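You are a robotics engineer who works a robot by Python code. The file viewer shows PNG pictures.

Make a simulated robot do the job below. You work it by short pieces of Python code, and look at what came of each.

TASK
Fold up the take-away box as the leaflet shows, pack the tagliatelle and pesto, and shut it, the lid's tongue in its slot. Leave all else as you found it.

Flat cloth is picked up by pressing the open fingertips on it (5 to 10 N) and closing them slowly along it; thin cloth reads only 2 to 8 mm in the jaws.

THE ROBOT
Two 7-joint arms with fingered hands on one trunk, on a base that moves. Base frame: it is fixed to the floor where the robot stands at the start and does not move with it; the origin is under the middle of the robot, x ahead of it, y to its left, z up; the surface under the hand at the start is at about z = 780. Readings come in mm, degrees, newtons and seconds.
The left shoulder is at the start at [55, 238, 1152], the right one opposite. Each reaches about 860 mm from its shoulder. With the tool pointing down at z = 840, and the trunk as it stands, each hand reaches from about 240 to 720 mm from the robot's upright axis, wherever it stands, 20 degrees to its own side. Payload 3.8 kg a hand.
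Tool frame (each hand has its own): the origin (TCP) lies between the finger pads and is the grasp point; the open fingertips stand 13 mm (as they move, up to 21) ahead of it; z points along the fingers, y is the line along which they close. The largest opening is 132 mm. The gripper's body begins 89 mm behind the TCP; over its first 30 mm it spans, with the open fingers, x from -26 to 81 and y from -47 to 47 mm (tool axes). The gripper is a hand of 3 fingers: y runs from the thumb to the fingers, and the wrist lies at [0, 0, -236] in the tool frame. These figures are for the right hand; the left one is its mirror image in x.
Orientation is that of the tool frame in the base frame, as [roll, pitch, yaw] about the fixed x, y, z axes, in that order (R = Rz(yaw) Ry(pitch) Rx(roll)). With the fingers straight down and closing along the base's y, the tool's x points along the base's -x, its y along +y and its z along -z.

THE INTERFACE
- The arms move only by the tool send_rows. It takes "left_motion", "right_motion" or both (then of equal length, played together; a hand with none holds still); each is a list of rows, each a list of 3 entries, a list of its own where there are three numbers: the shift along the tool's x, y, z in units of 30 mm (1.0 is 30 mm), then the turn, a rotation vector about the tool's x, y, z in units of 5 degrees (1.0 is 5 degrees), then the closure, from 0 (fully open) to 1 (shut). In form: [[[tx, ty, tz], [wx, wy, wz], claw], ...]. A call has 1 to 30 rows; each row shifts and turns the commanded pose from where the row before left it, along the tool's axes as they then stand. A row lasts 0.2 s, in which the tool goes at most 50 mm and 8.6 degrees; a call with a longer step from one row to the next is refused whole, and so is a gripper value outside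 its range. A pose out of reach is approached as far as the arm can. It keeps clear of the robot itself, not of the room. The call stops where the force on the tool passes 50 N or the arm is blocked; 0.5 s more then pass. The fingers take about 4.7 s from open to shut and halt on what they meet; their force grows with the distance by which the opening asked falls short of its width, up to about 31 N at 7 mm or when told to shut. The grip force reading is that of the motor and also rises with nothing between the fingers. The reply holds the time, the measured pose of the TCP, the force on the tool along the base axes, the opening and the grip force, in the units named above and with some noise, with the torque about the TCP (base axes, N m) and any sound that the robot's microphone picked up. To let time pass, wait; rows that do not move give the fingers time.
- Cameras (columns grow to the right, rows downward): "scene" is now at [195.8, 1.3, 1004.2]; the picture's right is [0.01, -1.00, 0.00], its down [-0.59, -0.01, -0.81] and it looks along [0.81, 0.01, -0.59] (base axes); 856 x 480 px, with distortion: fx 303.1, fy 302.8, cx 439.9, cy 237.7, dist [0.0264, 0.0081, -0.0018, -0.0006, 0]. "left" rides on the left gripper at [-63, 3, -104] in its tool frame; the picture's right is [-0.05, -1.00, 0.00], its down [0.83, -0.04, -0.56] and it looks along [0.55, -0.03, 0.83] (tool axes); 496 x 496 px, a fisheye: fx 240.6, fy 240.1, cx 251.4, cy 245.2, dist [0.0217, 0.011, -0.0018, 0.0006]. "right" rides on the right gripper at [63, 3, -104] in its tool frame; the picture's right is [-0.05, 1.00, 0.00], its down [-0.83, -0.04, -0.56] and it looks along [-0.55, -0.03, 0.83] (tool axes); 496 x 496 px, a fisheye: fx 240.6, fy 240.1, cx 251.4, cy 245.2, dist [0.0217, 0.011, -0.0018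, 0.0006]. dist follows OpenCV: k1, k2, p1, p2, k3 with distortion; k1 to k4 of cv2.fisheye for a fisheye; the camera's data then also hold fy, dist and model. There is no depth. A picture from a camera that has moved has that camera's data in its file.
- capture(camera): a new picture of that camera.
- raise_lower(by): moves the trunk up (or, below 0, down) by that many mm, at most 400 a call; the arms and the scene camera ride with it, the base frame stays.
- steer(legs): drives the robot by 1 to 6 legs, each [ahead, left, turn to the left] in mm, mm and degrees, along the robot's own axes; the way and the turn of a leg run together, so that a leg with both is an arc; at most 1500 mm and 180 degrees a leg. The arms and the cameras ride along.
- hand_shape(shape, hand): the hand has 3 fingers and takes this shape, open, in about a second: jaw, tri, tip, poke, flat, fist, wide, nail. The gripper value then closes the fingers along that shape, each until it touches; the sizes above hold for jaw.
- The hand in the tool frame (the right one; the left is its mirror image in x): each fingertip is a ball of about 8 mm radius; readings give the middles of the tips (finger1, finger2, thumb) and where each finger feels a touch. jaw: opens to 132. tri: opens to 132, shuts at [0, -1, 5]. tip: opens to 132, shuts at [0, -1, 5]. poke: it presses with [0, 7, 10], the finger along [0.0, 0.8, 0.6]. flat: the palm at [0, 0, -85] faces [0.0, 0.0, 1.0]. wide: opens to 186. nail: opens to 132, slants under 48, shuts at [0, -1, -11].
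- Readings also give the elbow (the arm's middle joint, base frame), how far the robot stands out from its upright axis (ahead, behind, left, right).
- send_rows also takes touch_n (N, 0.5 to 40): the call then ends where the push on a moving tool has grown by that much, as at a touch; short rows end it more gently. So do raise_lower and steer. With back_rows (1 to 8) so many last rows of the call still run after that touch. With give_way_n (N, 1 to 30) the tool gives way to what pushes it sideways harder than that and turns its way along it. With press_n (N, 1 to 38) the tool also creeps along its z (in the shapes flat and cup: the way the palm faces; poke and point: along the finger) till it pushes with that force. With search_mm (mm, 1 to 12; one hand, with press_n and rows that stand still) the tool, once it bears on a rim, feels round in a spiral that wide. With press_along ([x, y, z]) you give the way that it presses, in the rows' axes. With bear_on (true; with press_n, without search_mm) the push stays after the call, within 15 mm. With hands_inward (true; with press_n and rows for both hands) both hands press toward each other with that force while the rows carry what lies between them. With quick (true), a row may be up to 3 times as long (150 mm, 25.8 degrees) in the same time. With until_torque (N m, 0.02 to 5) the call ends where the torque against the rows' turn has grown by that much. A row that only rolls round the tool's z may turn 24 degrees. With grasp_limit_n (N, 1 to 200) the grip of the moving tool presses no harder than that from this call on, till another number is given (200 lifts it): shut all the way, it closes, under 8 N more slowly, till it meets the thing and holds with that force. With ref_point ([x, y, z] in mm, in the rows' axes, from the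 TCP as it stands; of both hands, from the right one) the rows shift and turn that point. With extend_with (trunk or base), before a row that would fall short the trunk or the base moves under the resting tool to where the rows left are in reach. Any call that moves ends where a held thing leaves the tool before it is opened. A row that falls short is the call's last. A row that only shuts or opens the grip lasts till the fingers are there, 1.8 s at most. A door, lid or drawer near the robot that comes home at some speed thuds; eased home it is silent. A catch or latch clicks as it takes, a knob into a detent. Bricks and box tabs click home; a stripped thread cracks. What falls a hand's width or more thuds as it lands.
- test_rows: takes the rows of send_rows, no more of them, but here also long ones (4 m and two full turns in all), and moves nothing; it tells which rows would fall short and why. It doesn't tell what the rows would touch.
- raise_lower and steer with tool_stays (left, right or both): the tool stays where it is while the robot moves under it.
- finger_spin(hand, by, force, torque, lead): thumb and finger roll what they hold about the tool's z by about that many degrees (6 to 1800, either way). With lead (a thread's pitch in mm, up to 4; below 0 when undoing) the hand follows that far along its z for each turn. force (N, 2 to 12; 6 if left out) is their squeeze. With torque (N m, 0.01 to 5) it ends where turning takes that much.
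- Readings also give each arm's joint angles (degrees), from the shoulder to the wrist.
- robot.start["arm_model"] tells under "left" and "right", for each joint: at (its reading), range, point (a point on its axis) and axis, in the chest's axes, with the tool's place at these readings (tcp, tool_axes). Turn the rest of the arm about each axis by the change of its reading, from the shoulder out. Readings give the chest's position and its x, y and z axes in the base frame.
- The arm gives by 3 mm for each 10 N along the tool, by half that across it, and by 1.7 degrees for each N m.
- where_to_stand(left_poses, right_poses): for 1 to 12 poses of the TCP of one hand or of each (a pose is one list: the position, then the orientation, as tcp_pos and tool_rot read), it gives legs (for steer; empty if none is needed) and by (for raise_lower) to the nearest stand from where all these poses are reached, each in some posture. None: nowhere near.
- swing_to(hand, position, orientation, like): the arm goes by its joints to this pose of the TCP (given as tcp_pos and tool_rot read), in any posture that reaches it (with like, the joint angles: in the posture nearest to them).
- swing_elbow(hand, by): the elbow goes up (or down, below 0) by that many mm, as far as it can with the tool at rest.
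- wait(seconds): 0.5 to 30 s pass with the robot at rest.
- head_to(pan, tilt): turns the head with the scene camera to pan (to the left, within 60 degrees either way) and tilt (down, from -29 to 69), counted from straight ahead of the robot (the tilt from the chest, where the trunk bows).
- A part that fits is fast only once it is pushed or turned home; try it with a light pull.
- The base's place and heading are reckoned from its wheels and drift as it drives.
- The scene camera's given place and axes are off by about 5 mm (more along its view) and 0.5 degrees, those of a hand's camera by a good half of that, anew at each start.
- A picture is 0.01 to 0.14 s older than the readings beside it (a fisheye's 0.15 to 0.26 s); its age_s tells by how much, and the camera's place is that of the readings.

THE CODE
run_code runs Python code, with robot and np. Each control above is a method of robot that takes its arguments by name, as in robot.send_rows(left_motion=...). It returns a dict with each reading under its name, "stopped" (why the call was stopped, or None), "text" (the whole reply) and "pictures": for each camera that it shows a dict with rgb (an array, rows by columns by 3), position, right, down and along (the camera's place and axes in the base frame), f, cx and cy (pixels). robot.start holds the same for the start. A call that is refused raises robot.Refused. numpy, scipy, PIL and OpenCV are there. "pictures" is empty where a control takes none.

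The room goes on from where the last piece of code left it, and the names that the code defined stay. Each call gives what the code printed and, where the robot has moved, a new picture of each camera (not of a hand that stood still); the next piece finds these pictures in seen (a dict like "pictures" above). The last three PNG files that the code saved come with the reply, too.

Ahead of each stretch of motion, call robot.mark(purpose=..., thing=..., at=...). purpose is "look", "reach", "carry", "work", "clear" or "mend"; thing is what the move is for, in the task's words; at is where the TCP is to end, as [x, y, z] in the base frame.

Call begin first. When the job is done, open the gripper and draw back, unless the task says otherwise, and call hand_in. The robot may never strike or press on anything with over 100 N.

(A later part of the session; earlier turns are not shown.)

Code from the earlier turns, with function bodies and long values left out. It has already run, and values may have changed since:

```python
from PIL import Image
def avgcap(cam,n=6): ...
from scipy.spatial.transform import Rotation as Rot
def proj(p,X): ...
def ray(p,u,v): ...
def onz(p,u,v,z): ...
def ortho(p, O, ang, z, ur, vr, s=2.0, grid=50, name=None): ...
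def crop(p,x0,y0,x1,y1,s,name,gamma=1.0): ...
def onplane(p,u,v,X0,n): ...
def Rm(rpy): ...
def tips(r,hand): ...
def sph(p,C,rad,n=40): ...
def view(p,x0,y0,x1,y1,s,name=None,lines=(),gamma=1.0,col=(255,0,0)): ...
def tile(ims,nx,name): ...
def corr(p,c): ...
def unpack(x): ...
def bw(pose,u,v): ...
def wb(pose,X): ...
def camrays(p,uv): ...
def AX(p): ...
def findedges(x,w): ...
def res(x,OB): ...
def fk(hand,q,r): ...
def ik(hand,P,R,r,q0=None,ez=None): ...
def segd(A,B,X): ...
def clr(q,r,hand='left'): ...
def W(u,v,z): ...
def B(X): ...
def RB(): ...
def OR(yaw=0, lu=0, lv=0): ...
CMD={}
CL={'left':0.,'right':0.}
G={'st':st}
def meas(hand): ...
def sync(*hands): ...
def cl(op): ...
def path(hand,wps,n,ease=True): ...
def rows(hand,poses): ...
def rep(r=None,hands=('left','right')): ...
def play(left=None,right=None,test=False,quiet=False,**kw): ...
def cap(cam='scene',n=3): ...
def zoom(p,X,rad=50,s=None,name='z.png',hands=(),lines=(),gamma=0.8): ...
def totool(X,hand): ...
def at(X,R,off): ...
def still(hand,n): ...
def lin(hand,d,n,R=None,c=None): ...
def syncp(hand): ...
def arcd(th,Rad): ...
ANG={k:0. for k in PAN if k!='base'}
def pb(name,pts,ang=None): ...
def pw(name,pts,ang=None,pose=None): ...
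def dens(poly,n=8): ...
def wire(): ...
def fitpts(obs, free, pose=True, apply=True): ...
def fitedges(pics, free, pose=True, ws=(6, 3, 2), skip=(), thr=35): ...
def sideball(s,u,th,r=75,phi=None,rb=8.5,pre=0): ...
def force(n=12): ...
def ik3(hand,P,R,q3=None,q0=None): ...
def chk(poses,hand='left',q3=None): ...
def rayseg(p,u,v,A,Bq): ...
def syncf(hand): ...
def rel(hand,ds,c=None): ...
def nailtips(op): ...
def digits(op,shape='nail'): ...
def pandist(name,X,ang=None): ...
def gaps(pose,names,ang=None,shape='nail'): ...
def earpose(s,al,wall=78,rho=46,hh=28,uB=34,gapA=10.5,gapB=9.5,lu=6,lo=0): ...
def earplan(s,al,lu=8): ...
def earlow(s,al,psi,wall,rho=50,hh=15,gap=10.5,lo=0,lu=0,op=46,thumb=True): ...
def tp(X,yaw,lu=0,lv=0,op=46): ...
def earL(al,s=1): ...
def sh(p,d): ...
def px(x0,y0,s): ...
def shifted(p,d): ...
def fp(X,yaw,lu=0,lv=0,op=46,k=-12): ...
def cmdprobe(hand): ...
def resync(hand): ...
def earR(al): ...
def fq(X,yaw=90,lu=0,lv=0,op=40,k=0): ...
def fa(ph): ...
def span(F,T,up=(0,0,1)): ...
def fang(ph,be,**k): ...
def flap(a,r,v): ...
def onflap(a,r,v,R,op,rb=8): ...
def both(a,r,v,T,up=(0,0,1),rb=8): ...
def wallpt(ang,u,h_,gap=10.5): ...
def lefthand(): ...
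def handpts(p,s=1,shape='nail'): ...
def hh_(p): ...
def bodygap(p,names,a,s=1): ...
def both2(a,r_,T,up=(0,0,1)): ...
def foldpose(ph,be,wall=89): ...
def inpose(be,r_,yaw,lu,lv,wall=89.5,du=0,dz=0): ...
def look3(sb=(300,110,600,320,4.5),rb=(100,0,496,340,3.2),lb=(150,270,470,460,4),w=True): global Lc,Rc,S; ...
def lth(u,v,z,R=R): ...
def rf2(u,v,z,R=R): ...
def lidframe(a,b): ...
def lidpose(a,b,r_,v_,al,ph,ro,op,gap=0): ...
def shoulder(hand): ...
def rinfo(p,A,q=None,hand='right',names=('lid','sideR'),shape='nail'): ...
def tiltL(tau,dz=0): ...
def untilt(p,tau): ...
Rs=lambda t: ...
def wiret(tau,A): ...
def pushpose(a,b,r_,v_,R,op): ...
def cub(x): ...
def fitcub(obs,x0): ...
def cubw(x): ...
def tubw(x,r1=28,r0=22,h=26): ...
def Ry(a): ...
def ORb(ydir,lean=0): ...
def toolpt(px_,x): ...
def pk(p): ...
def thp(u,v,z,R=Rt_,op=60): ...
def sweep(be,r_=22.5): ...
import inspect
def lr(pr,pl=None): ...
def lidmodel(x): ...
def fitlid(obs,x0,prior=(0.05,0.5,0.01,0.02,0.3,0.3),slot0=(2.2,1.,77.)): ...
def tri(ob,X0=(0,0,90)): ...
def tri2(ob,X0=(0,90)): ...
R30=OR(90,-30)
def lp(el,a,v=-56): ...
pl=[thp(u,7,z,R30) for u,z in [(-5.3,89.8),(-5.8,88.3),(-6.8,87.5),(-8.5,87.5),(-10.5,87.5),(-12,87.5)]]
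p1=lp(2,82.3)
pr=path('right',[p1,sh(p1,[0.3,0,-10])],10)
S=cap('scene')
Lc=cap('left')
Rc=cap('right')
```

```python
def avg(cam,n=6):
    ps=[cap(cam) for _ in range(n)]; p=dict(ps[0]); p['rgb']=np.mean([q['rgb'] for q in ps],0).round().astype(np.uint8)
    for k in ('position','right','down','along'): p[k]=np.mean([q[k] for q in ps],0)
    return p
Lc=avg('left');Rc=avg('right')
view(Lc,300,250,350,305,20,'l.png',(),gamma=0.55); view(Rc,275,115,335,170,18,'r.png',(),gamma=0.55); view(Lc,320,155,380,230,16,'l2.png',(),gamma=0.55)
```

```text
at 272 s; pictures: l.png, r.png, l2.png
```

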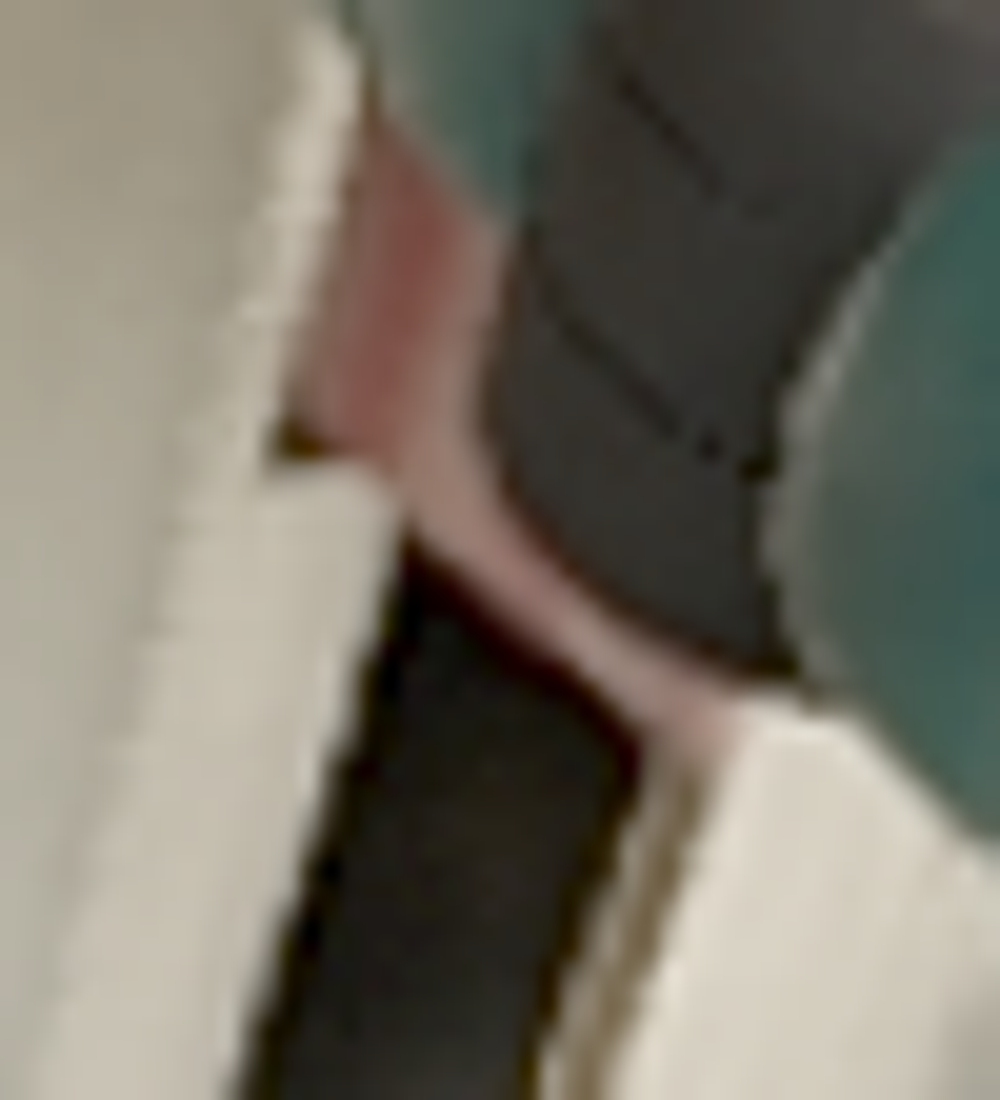

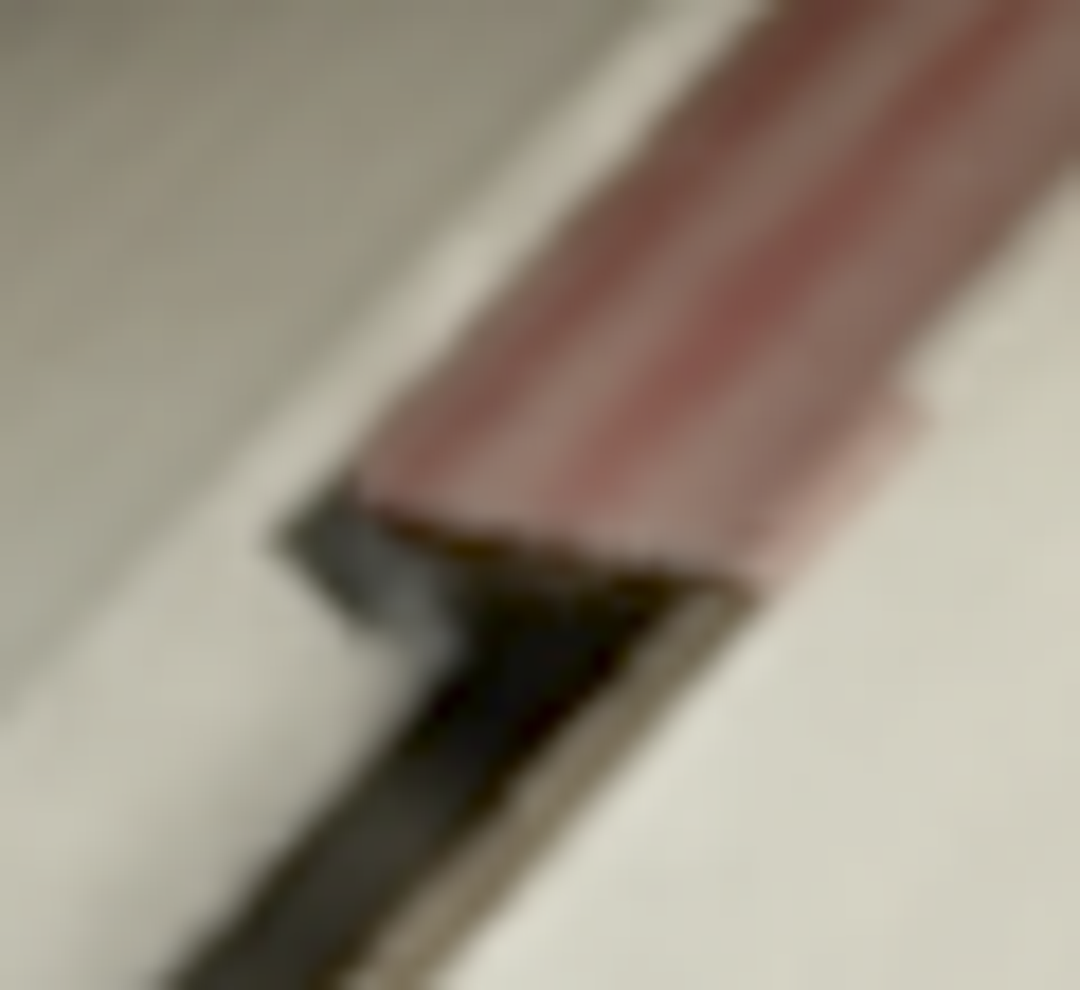

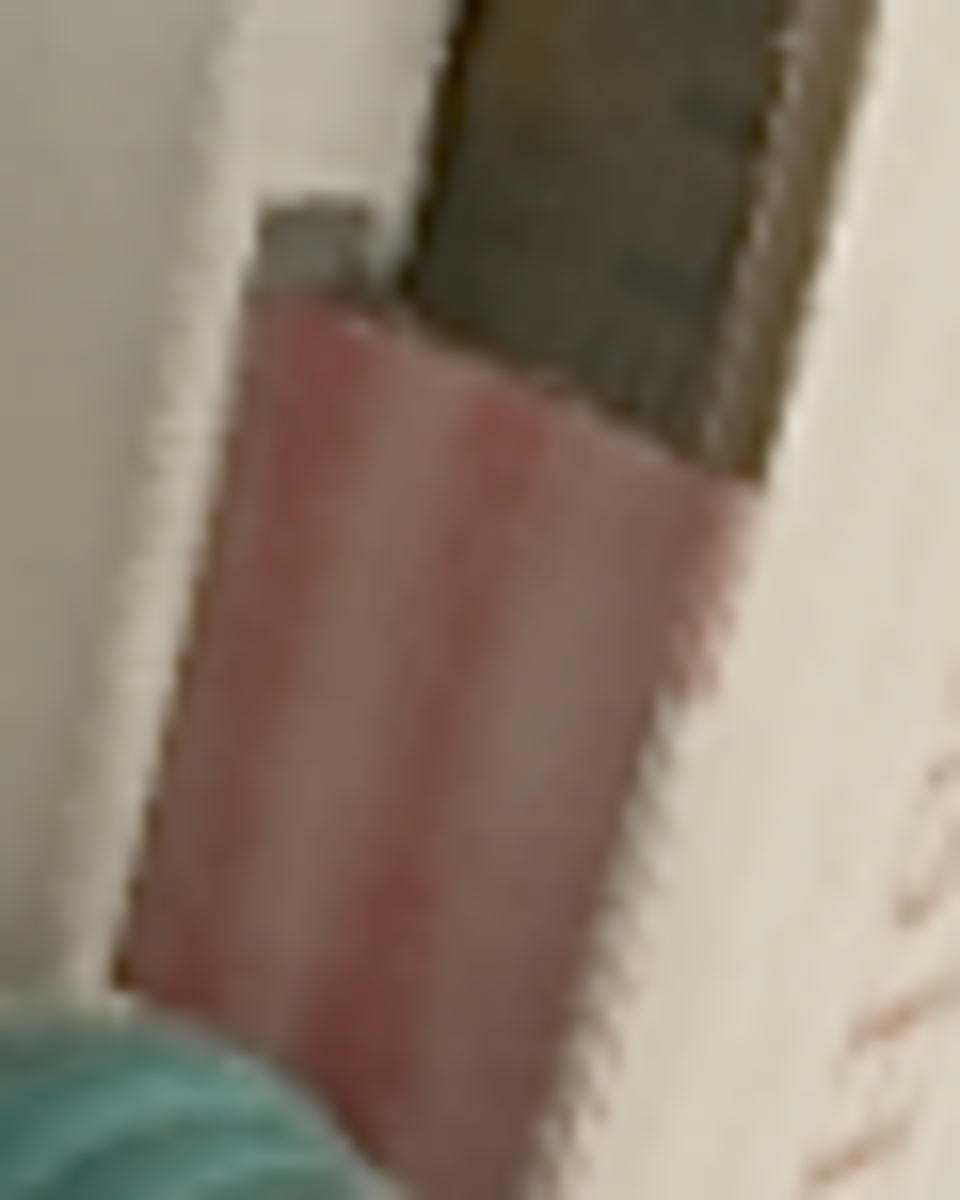

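```python
a_=px(275,115,18); l_=px(300,250,20); m_=px(320,155,16)
print('slot -v end outer',tri([(Rc,a_(270,540)),(Lc,l_(262,468))]))
print('shoulder -v',tri([(Rc,a_(355,503)),(Lc,l_(320,432))]))
print('root -v',tri([(Rc,a_(780,590)),(Lc,l_(712,775))]))
def onv(p,uv,v): return tri2([(p,v,uv)])[0]
print('+v slot',onv(Lc,m_(258,200),37.5),'shoulder',onv(Lc,m_(290,288),34.8),'root',onv(Lc,m_(768,490),34.8))
```

```text
slot -v end outer (array([  2.8, -36. ,  75.5]), array([ 1.8,  0.7, -2.4,  0.5]))
shoulder -v (array([  3.4, -33.6,  76.9]), array([ 1.9,  0.8, -2.7,  0.5]))
root -v (array([  3.6, -33.4,  96.4]), array([ 1.6,  0.6, -2.3,  0.2]))
+v slot [ 7.5 73.5] shoulder [ 7.9 75.4] root [ 8.6 95.7]
at 272 s; pictures: none, as the robot has not moved
```

```python
p0=(CMD['right'][0],CMD['right'][1],CL['right'])
D=[(0.6,-1.5),(1.6,-3),(2.6,-4.5),(3.2,-6),(3.2,-7.5),(3,-9),(2.5,-11),(2,-13),(1.5,-15),(1.2,-17),(1,-19),(1,-21),(1,-23)]
pr=[sh(p0,[du,0,dz]) for du,dz in D]
robot.mark(purpose="work",thing="the lid, pressed shut",at=[float(x) for x in pr[-4][0]])
r=play(right=pr,touch_n=12); resync('right')
S=cap('scene');Lc=cap('left');Rc=cap('right')
view(Rc,170,20,470,340,4,'r.png',(),gamma=0.7); view(Lc,230,10,470,370,3.5,'l.png',(),gamma=0.7)
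```

```text
t 275.6 stopped stopped in row 13 (right hand): the force on the tool changed by as much as was asked; the commanded pose now lies on the row's line, as far along as the tool got
  left tcp [-48.9   8.3  71.6] err [-0.9  1.3 -0.3] F [ 0.9  1.1 -0.4] op 60.3 gf 0.0 
     tips [[-79.3, 21.4, 49.4], [-78.9, -4.1, 48.3], [-11.5, 8.0, 87.3]] q [129.9, 28.7, -121.6, 125.2, -122.6, 59.3, 138.5]
  right tcp [ 15.2 -83.9  72.8] err [1.8 1.1 9.7] F [ 1.3 -0.4  4.8] op 75.9 gf 0.0 
     tips [[35.3, -43.7, 87.2], [53.1, -59.0, 86.3], [-12.2, -114.7, 50.6]] q [99.8, 57.0, -93.1, 110.4, -101.3, 46.7, -152.0]
  Lelbow [357.1, 214.2, 1287.7] clr [233.7 172.6 176. ] chest [11.5, 0.9, 1149.0]
  >> right_touch: [[7.1, 44.5, 13.9], [-16.9, 48.5, 14.2], -]
  >> right joints allow a turn about the tool's z of: [330.0, -20.0]
  >> stopped in row 13 (right hand): the force on the tool changed by as much as was asked; the commanded pose now lies on the row's line, as far along as the tool got
at 276 s; pictures: scene, right, r.png, l.png
```

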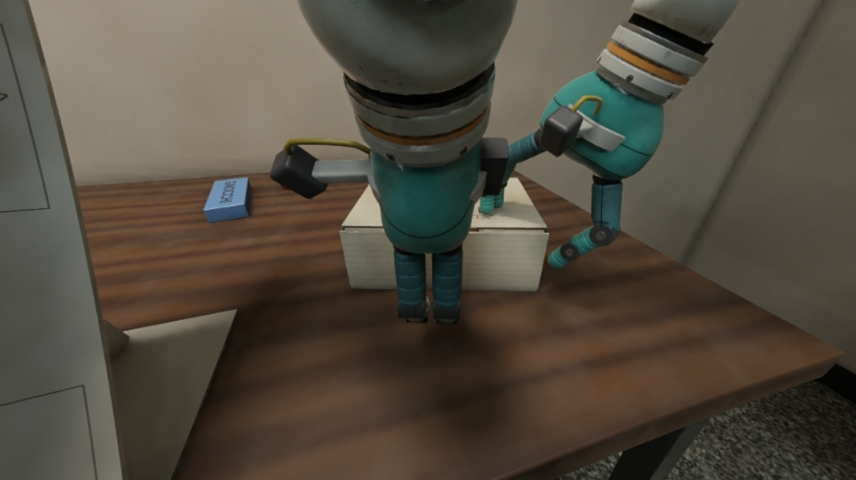

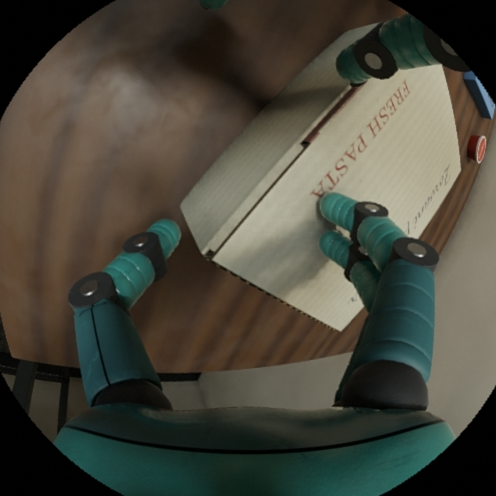

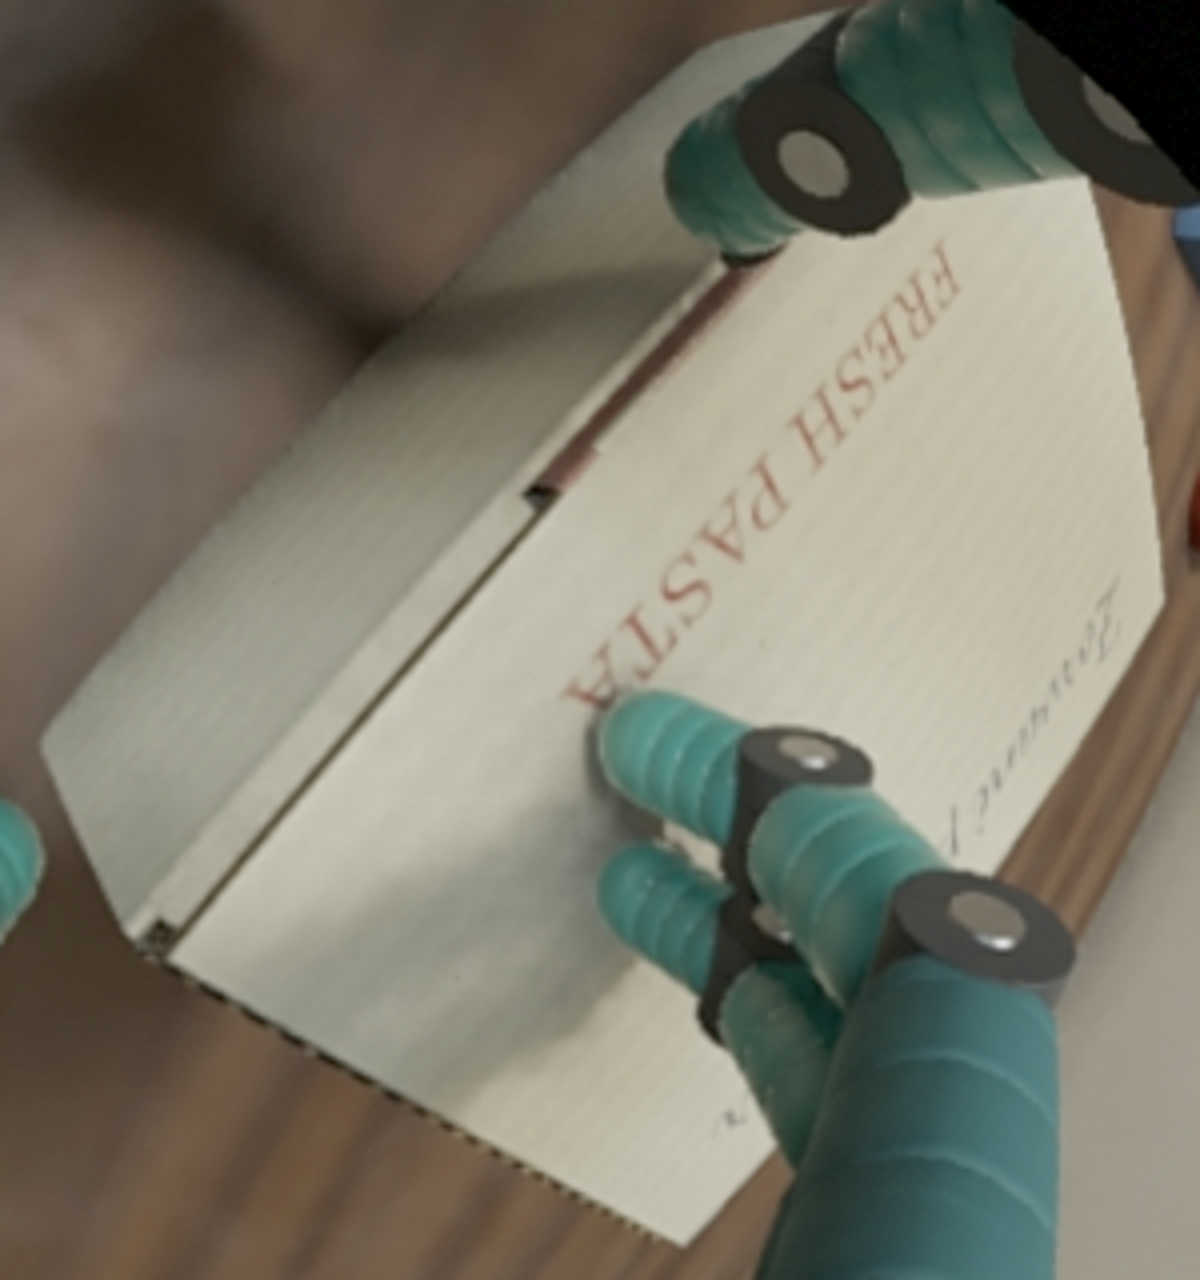

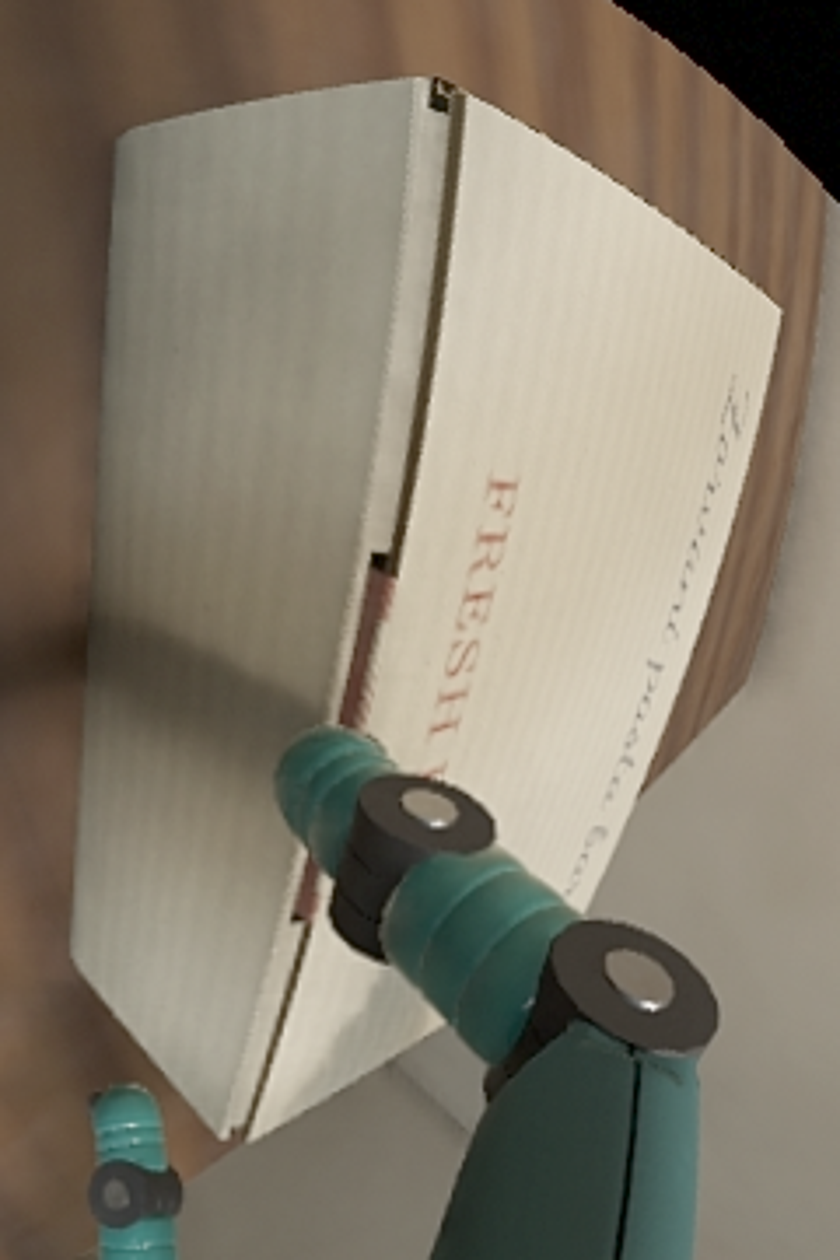

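```python
L0=Lc
p0=(CMD['right'][0],CMD['right'][1],CL['right'])
w1=sh(p0,[-1,-1,12]); w2=sh(p0,[-5,-35,65]); w2=(w2[0],w2[1],cl(100))
pr=path('right',[w1,w2],8)
robot.mark(purpose="clear",thing="the shut box",at=[float(x) for x in pr[-1][0]])
r=play(right=pr)
S=cap('scene');Lc=cap('left');Rc=cap('right')
view(Lc,230,10,470,370,3.5,'l.png',(),gamma=0.7); view(S,320,150,580,310,5,'s.png',(),gamma=0.8)
```

```text
t 277.7 stopped None
  left tcp [-48.8   8.3  71.4] err [-0.8  1.3 -0.5] F [-0.1  0.2 -0.7] op 60.3 gf 0.0 
     tips [[-79.1, 21.5, 49.2], [-78.8, -4.0, 48.0], [-11.4, 7.8, 87.1]] q [129.9, 28.7, -121.6, 125.2, -122.6, 59.3, 138.5]
  right tcp [   8.4 -121.1  138.7] err [ 0.6 -1.4  1.7] F [-0.1  0.1  0.1] op 99.0 gf 0.0 
     tips [[37.4, -71.8, 155.8], [54.3, -87.5, 154.5], [-26.5, -160.7, 112.0]] q [104.1, 65.8, -89.1, 114.4, -90.4, 52.2, -159.6]
  Lelbow [357.1, 214.2, 1287.7] clr [233.6 172.5 176. ] chest [11.7, 0.9, 1149.0]
  >> right joints allow a turn about the tool's z of: [330.0, -10.0]
at 278 s; pictures: scene, right, l.png, s.png
```

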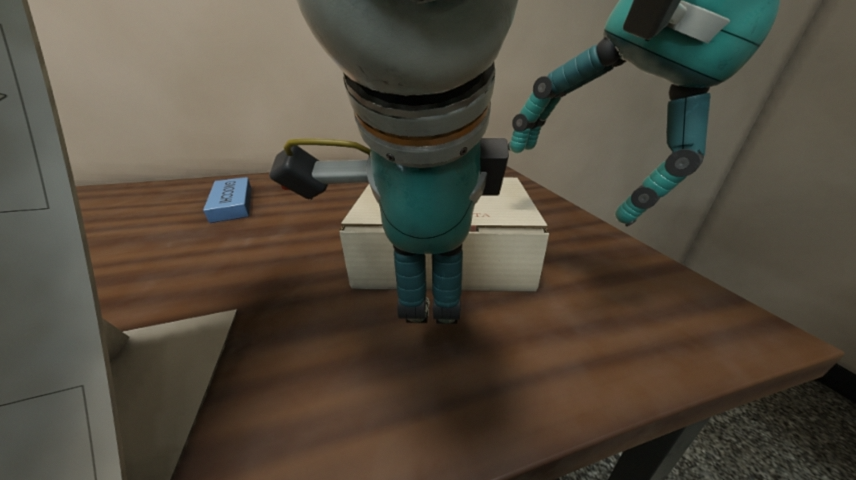

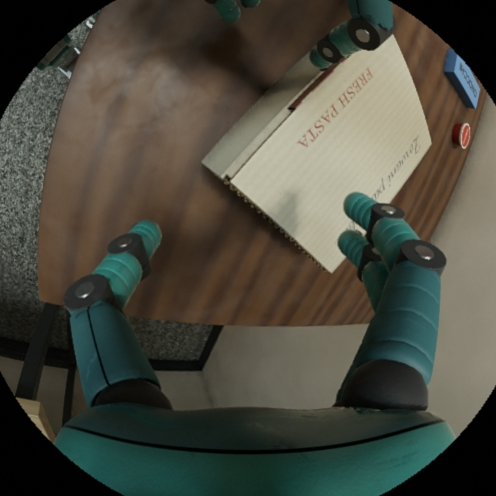

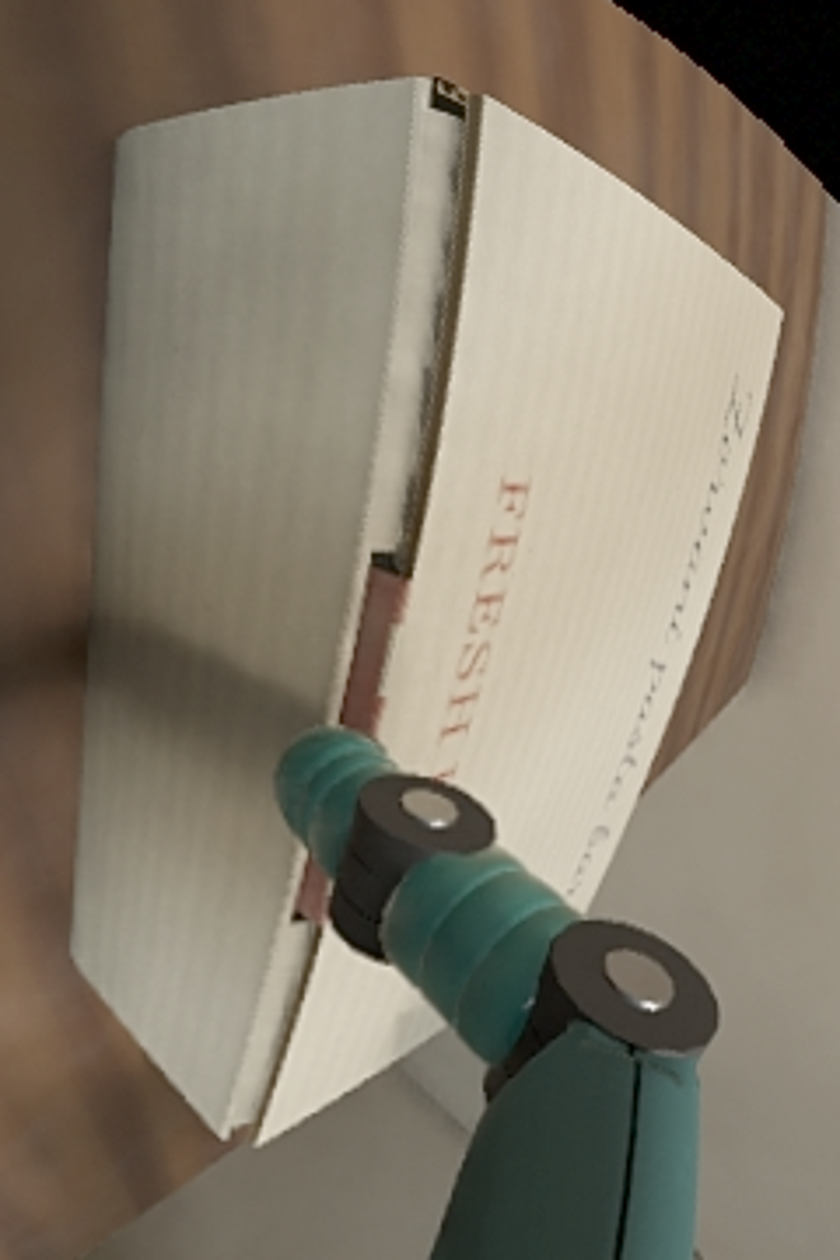

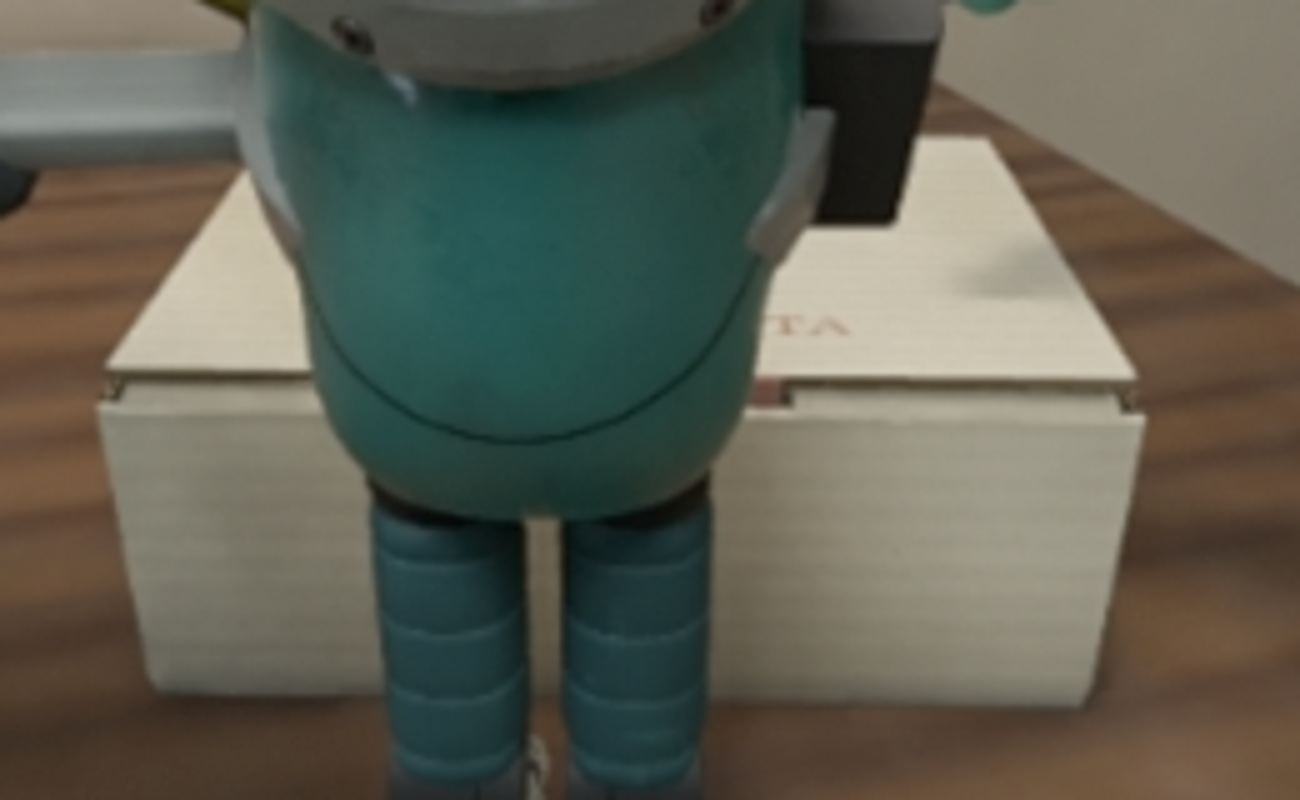

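```python
L1=Lc
r=robot.wait(seconds=4); G['st']=r
L2=cap('left'); Rc=cap('right')
ims=[view(p,320,150,365,205,10,None,(),gamma=0.6) for p in (L0,L1,L2)]
ims2=[view(p,340,20,385,60,10,None,(),gamma=0.6) for p in (L0,L1,L2)]
Image.fromarray(np.vstack([np.hstack([np.array(i) for i in ims]),np.hstack([np.array(i) for i in ims2])])).save('l.png')
view(Rc,195,70,345,280,6,'r.png',(),gamma=0.7)
print(r['time'],[l for l in r['text'].split('\n') if 'sound' in l or 'hear' in l])
```

```text
281.7 []
at 282 s; pictures: scene, l.png, r.png
```

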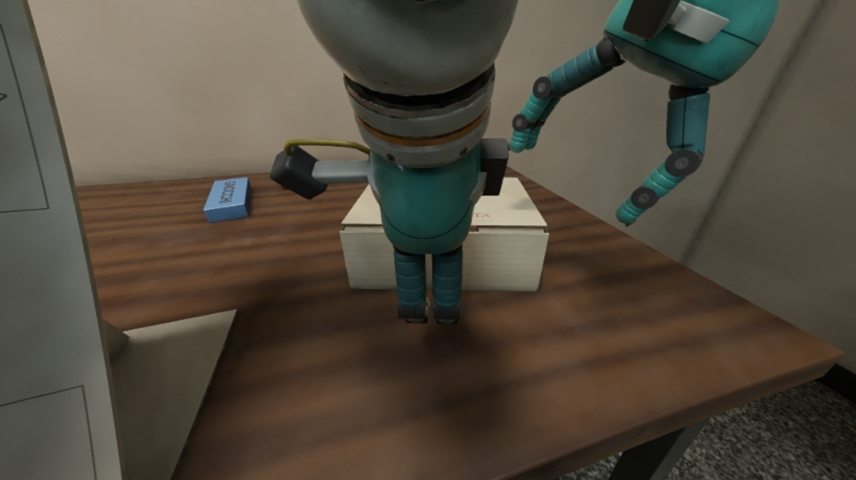

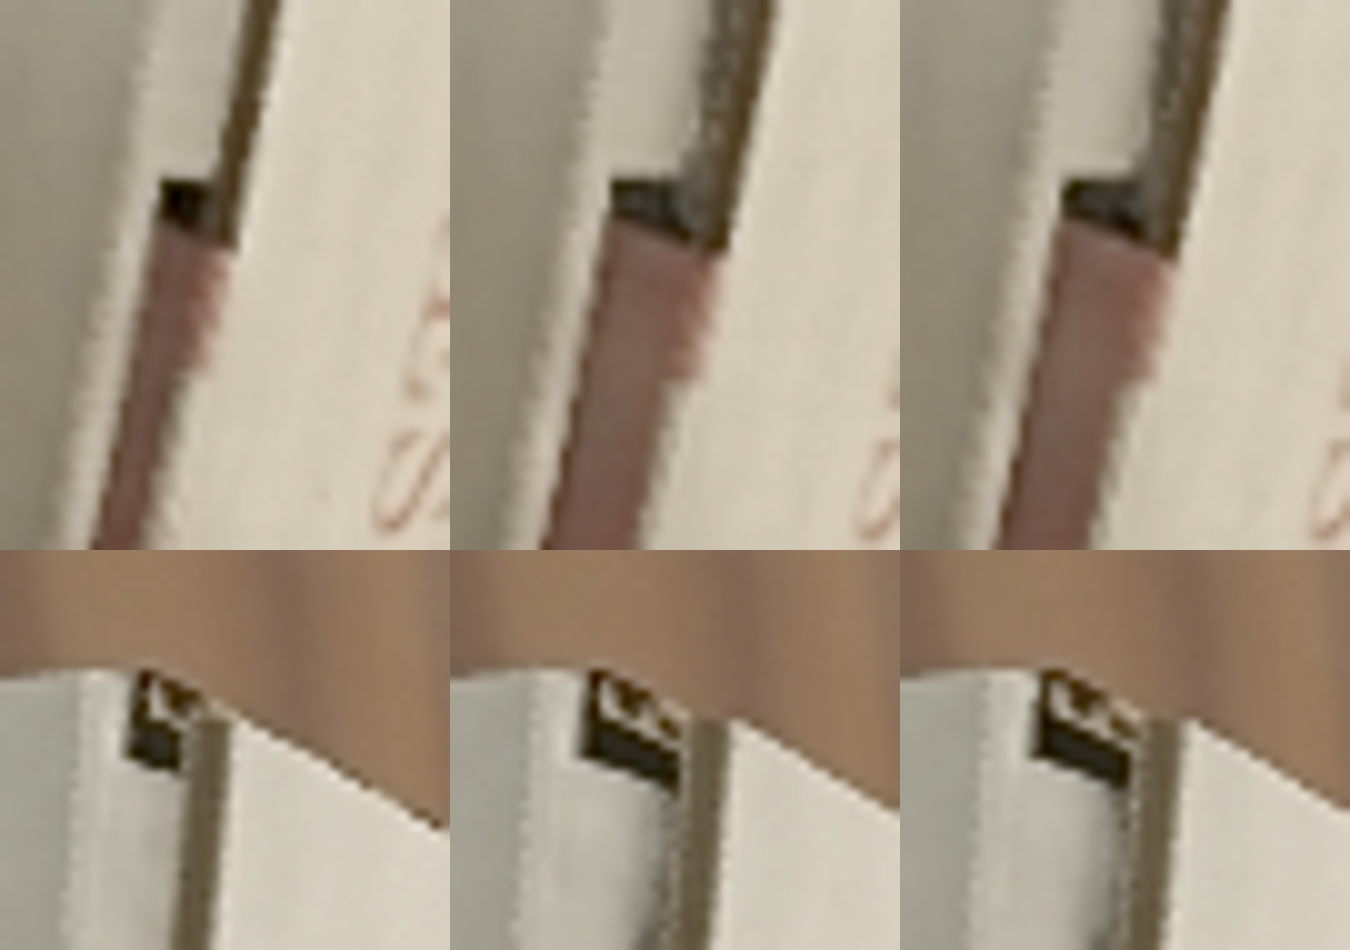

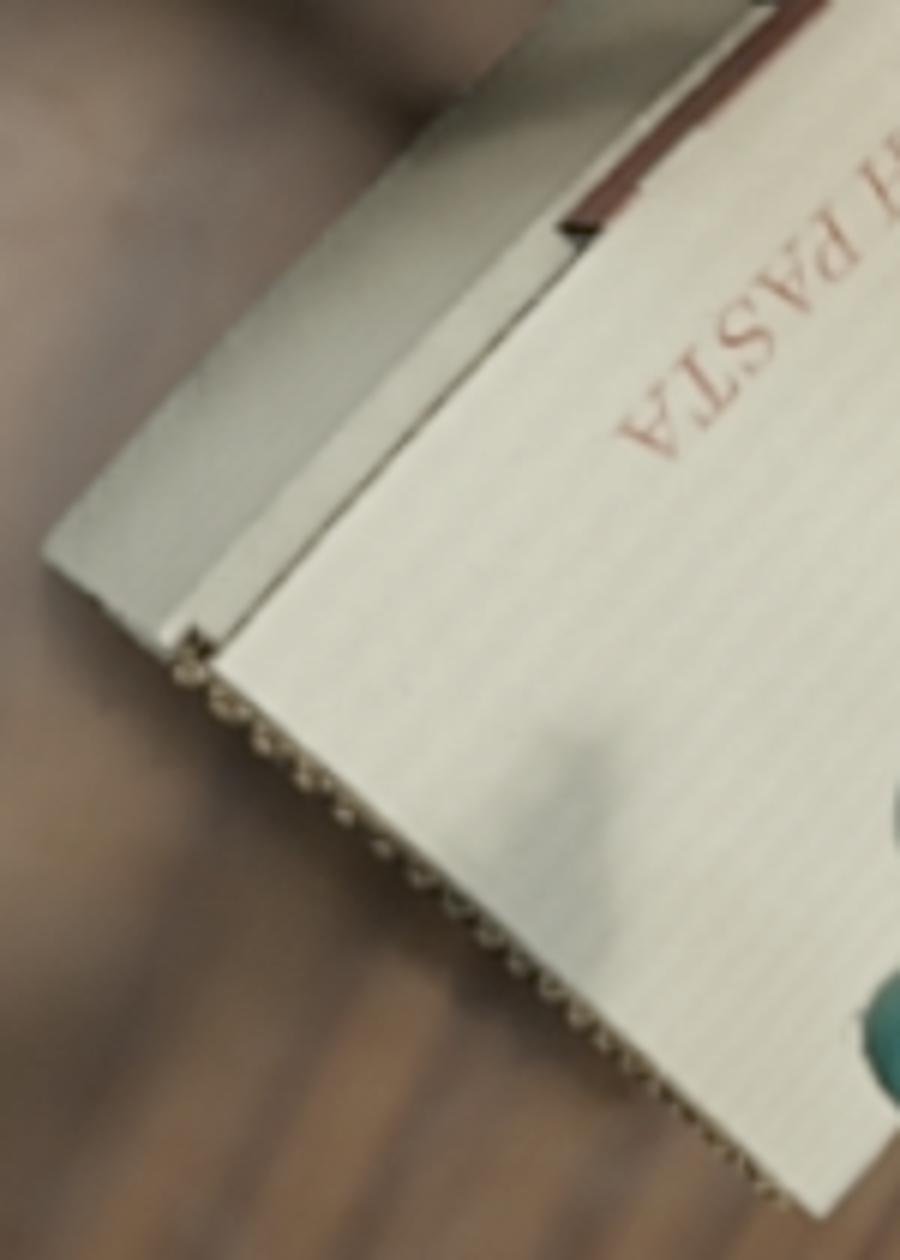

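```python
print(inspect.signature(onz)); 
try: print(onz(Rc,(213,330),0),onz(Rc,(200,364),0))
except Exception as e: print(e)
print(G['st']['right_elbow'],[l for l in G['st']['text'].split('\n') if l.startswith('stands')])
l0=(CMD['left'][0],CMD['left'][1],CL['left']); r0=(CMD['right'][0],CMD['right'][1],CL['right'])
pl=path('left',[sh(l0,[-2,2,30]),(W(-50,60,215),OR(80,-15),0.)],16)
pr=path('right',[(W(0,-200,215),r0[1],0.)],16)
chk(pl[::5]); chk(pr[::5],'right')
print([round(lr(a,b)) for a,b in zip(pr[::3],pl[::3])])
A=dict(ANG,back=90,lid=89,tongue=90); print([gaps(p,('lid',),A,'jaw')['lid'][2] for p in pl[:6]])
play(left=pl,right=pr,test=True)
```

```text
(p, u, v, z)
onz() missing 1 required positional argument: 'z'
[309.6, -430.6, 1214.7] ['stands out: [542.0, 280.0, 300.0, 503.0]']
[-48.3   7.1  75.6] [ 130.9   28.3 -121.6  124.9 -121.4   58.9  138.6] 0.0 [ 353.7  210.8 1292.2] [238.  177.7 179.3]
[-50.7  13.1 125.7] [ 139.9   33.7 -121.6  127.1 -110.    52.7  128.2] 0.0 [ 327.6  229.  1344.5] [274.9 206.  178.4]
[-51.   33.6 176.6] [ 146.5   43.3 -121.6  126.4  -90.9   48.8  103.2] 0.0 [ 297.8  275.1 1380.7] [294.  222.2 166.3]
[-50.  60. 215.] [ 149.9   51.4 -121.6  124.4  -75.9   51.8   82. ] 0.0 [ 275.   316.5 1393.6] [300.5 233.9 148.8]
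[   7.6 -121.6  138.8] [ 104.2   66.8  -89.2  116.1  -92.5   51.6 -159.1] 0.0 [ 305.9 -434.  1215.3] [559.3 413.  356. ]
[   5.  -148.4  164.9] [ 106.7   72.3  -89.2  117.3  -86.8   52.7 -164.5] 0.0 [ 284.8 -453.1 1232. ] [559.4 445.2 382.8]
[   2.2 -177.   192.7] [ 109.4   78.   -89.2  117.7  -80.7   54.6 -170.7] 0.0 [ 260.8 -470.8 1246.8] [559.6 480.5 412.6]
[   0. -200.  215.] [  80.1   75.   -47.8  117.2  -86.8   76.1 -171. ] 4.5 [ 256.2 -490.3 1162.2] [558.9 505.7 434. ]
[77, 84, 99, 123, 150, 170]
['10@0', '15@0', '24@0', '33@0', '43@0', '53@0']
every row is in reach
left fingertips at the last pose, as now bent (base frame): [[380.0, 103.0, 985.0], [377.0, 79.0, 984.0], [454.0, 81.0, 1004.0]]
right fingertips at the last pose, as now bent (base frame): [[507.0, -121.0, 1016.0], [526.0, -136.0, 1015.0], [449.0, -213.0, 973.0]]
at 282 s; pictures: scene
```

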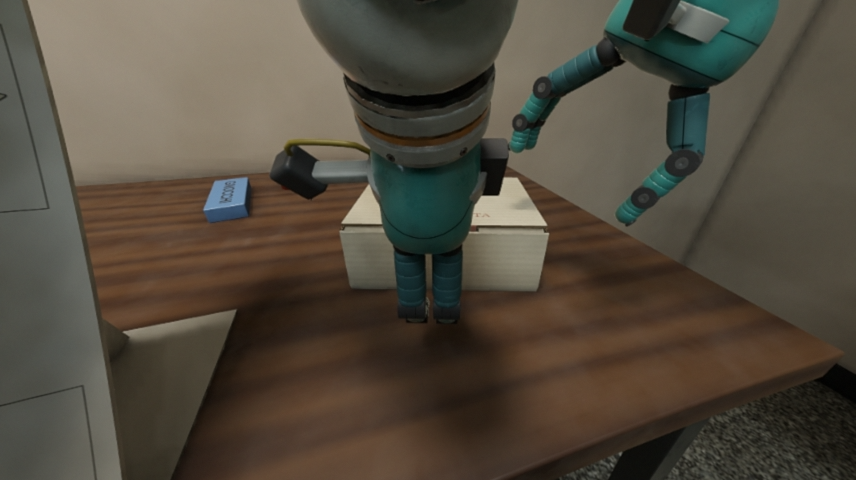

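```python
print(onz(Rc,217,330,0),onz(Rc,204,366,0),onz(S,690,255,0))
Rr_=r0[1]@Rot.from_euler('z',20,degrees=True).as_matrix()
pr=path('right',[(W(0,-185,215),Rr_,0.)],16)
chk(pr[::5],'right'); print([round(lr(a,b)) for a,b in zip(pr[::3],pl[::3])])
play(left=pl,right=pr,test=True)
```

```text
[1425.7 -756.5    0. ] [ 1603.9 -1105.4    -0. ] [ 1839.5 -1335.3    -0. ]
[   7.6 -121.2  138.8] [ 104.2   66.8  -89.2  116.1  -92.5   51.6 -158.5] 0.0 [ 306.1 -433.7 1215.3] [559.3 412.7 355.6]
[   5.  -143.   164.9] [ 106.9   71.5  -89.2  117.2  -87.2   52.8 -156.4] 0.0 [ 288.  -449.7 1232. ] [559.5 440.  377.6]
[   2.2 -166.3  192.7] [ 109.8   76.4  -89.2  117.7  -81.5   54.6 -154.5] 0.0 [ 267.4 -464.8 1247.2] [559.7 470.3 402.1]
[  -0. -185.  215.] [ 112.2   80.   -89.2  117.5  -77.1   56.6 -153. ] 0.0 [ 250.7 -475.3 1257.4] [559.9 495.2 422.3]
[76, 80, 89, 108, 134, 155]
every row is in reach
left fingertips at the last pose, as now bent (base frame): [[380.0, 103.0, 985.0], [377.0, 79.0, 984.0], [454.0, 81.0, 1004.0]]
right fingertips at the last pose, as now bent (base frame): [[524.0, -118.0, 1015.0], [537.0, -138.0, 1011.0], [434.0, -183.0, 974.0]]
at 282 s; pictures: scene
```

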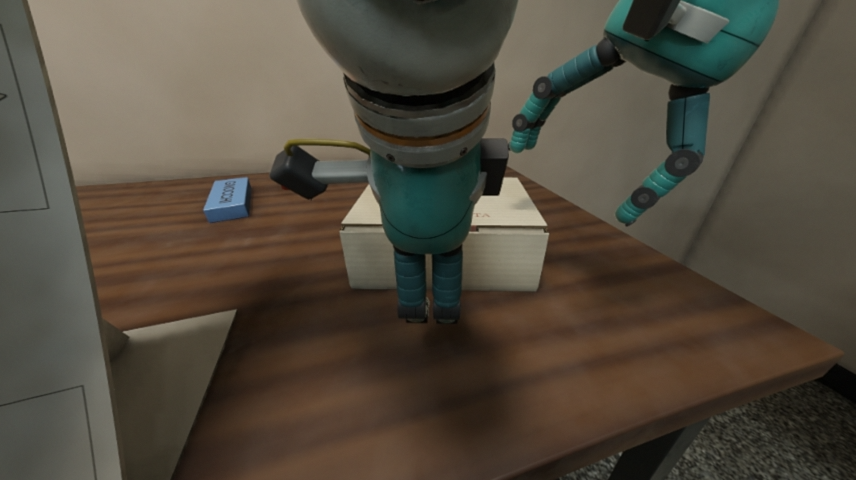

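```python
robot.mark(purpose="clear",thing="the shut box",at=[float(x) for x in pl[-1][0]])
r=play(left=pl,right=pr)
S1=avg('scene',4)
r=robot.wait(seconds=6); G['st']=r
S=avg('scene',4);Lc=cap('left');Rc=cap('right')
Image.fromarray(np.vstack([np.array(view(p,320,165,570,300,5,None,(),gamma=0.8)) for p in (S1,S)])).save('s.png')
s0=robot.start['pictures']['scene']
Image.fromarray(np.vstack([s0['rgb'],S['rgb']])).save('cmp.png')
view(Lc,150,60,450,400,3.5,'l.png',(),gamma=0.8)
```

```text
t 285.3 stopped None
  left tcp [-49.7  60.5 215. ] err [ 0.3  0.5 -0. ] F [ 0.1 -0.  -0.3] op 131.4 gf 0.1 
     tips [[-116.7, 85.2, 191.2], [-120.2, 62.0, 191.0], [22.4, 47.5, 230.1]] q [146.1, 54.1, -117.2, 125.0, -78.5, 55.3, 82.5]
  right tcp [   4.1 -185.7  214.7] err [ 4.1 -0.7 -0.3] F [ 0.7 -0.6 -0.1] op 131.0 gf 0.0 
     tips [[61.4, -142.8, 237.9], [73.5, -163.7, 233.7], [-58.5, -216.5, 185.5]] q [109.3, 78.8, -85.6, 115.4, -76.3, 59.1, -153.2]
  Lelbow [282.6, 335.1, 1380.2] clr [291.6 231.1 146.3] chest [11.8, 0.3, 1149.3]
  >> left joints allow a turn about the tool's z of: [250.0, -110.0]
  >> right joints allow a turn about the tool's z of: [330.0, -20.0]
at 291 s; pictures: scene, right, left, s.png, cmp.png, l.png
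```

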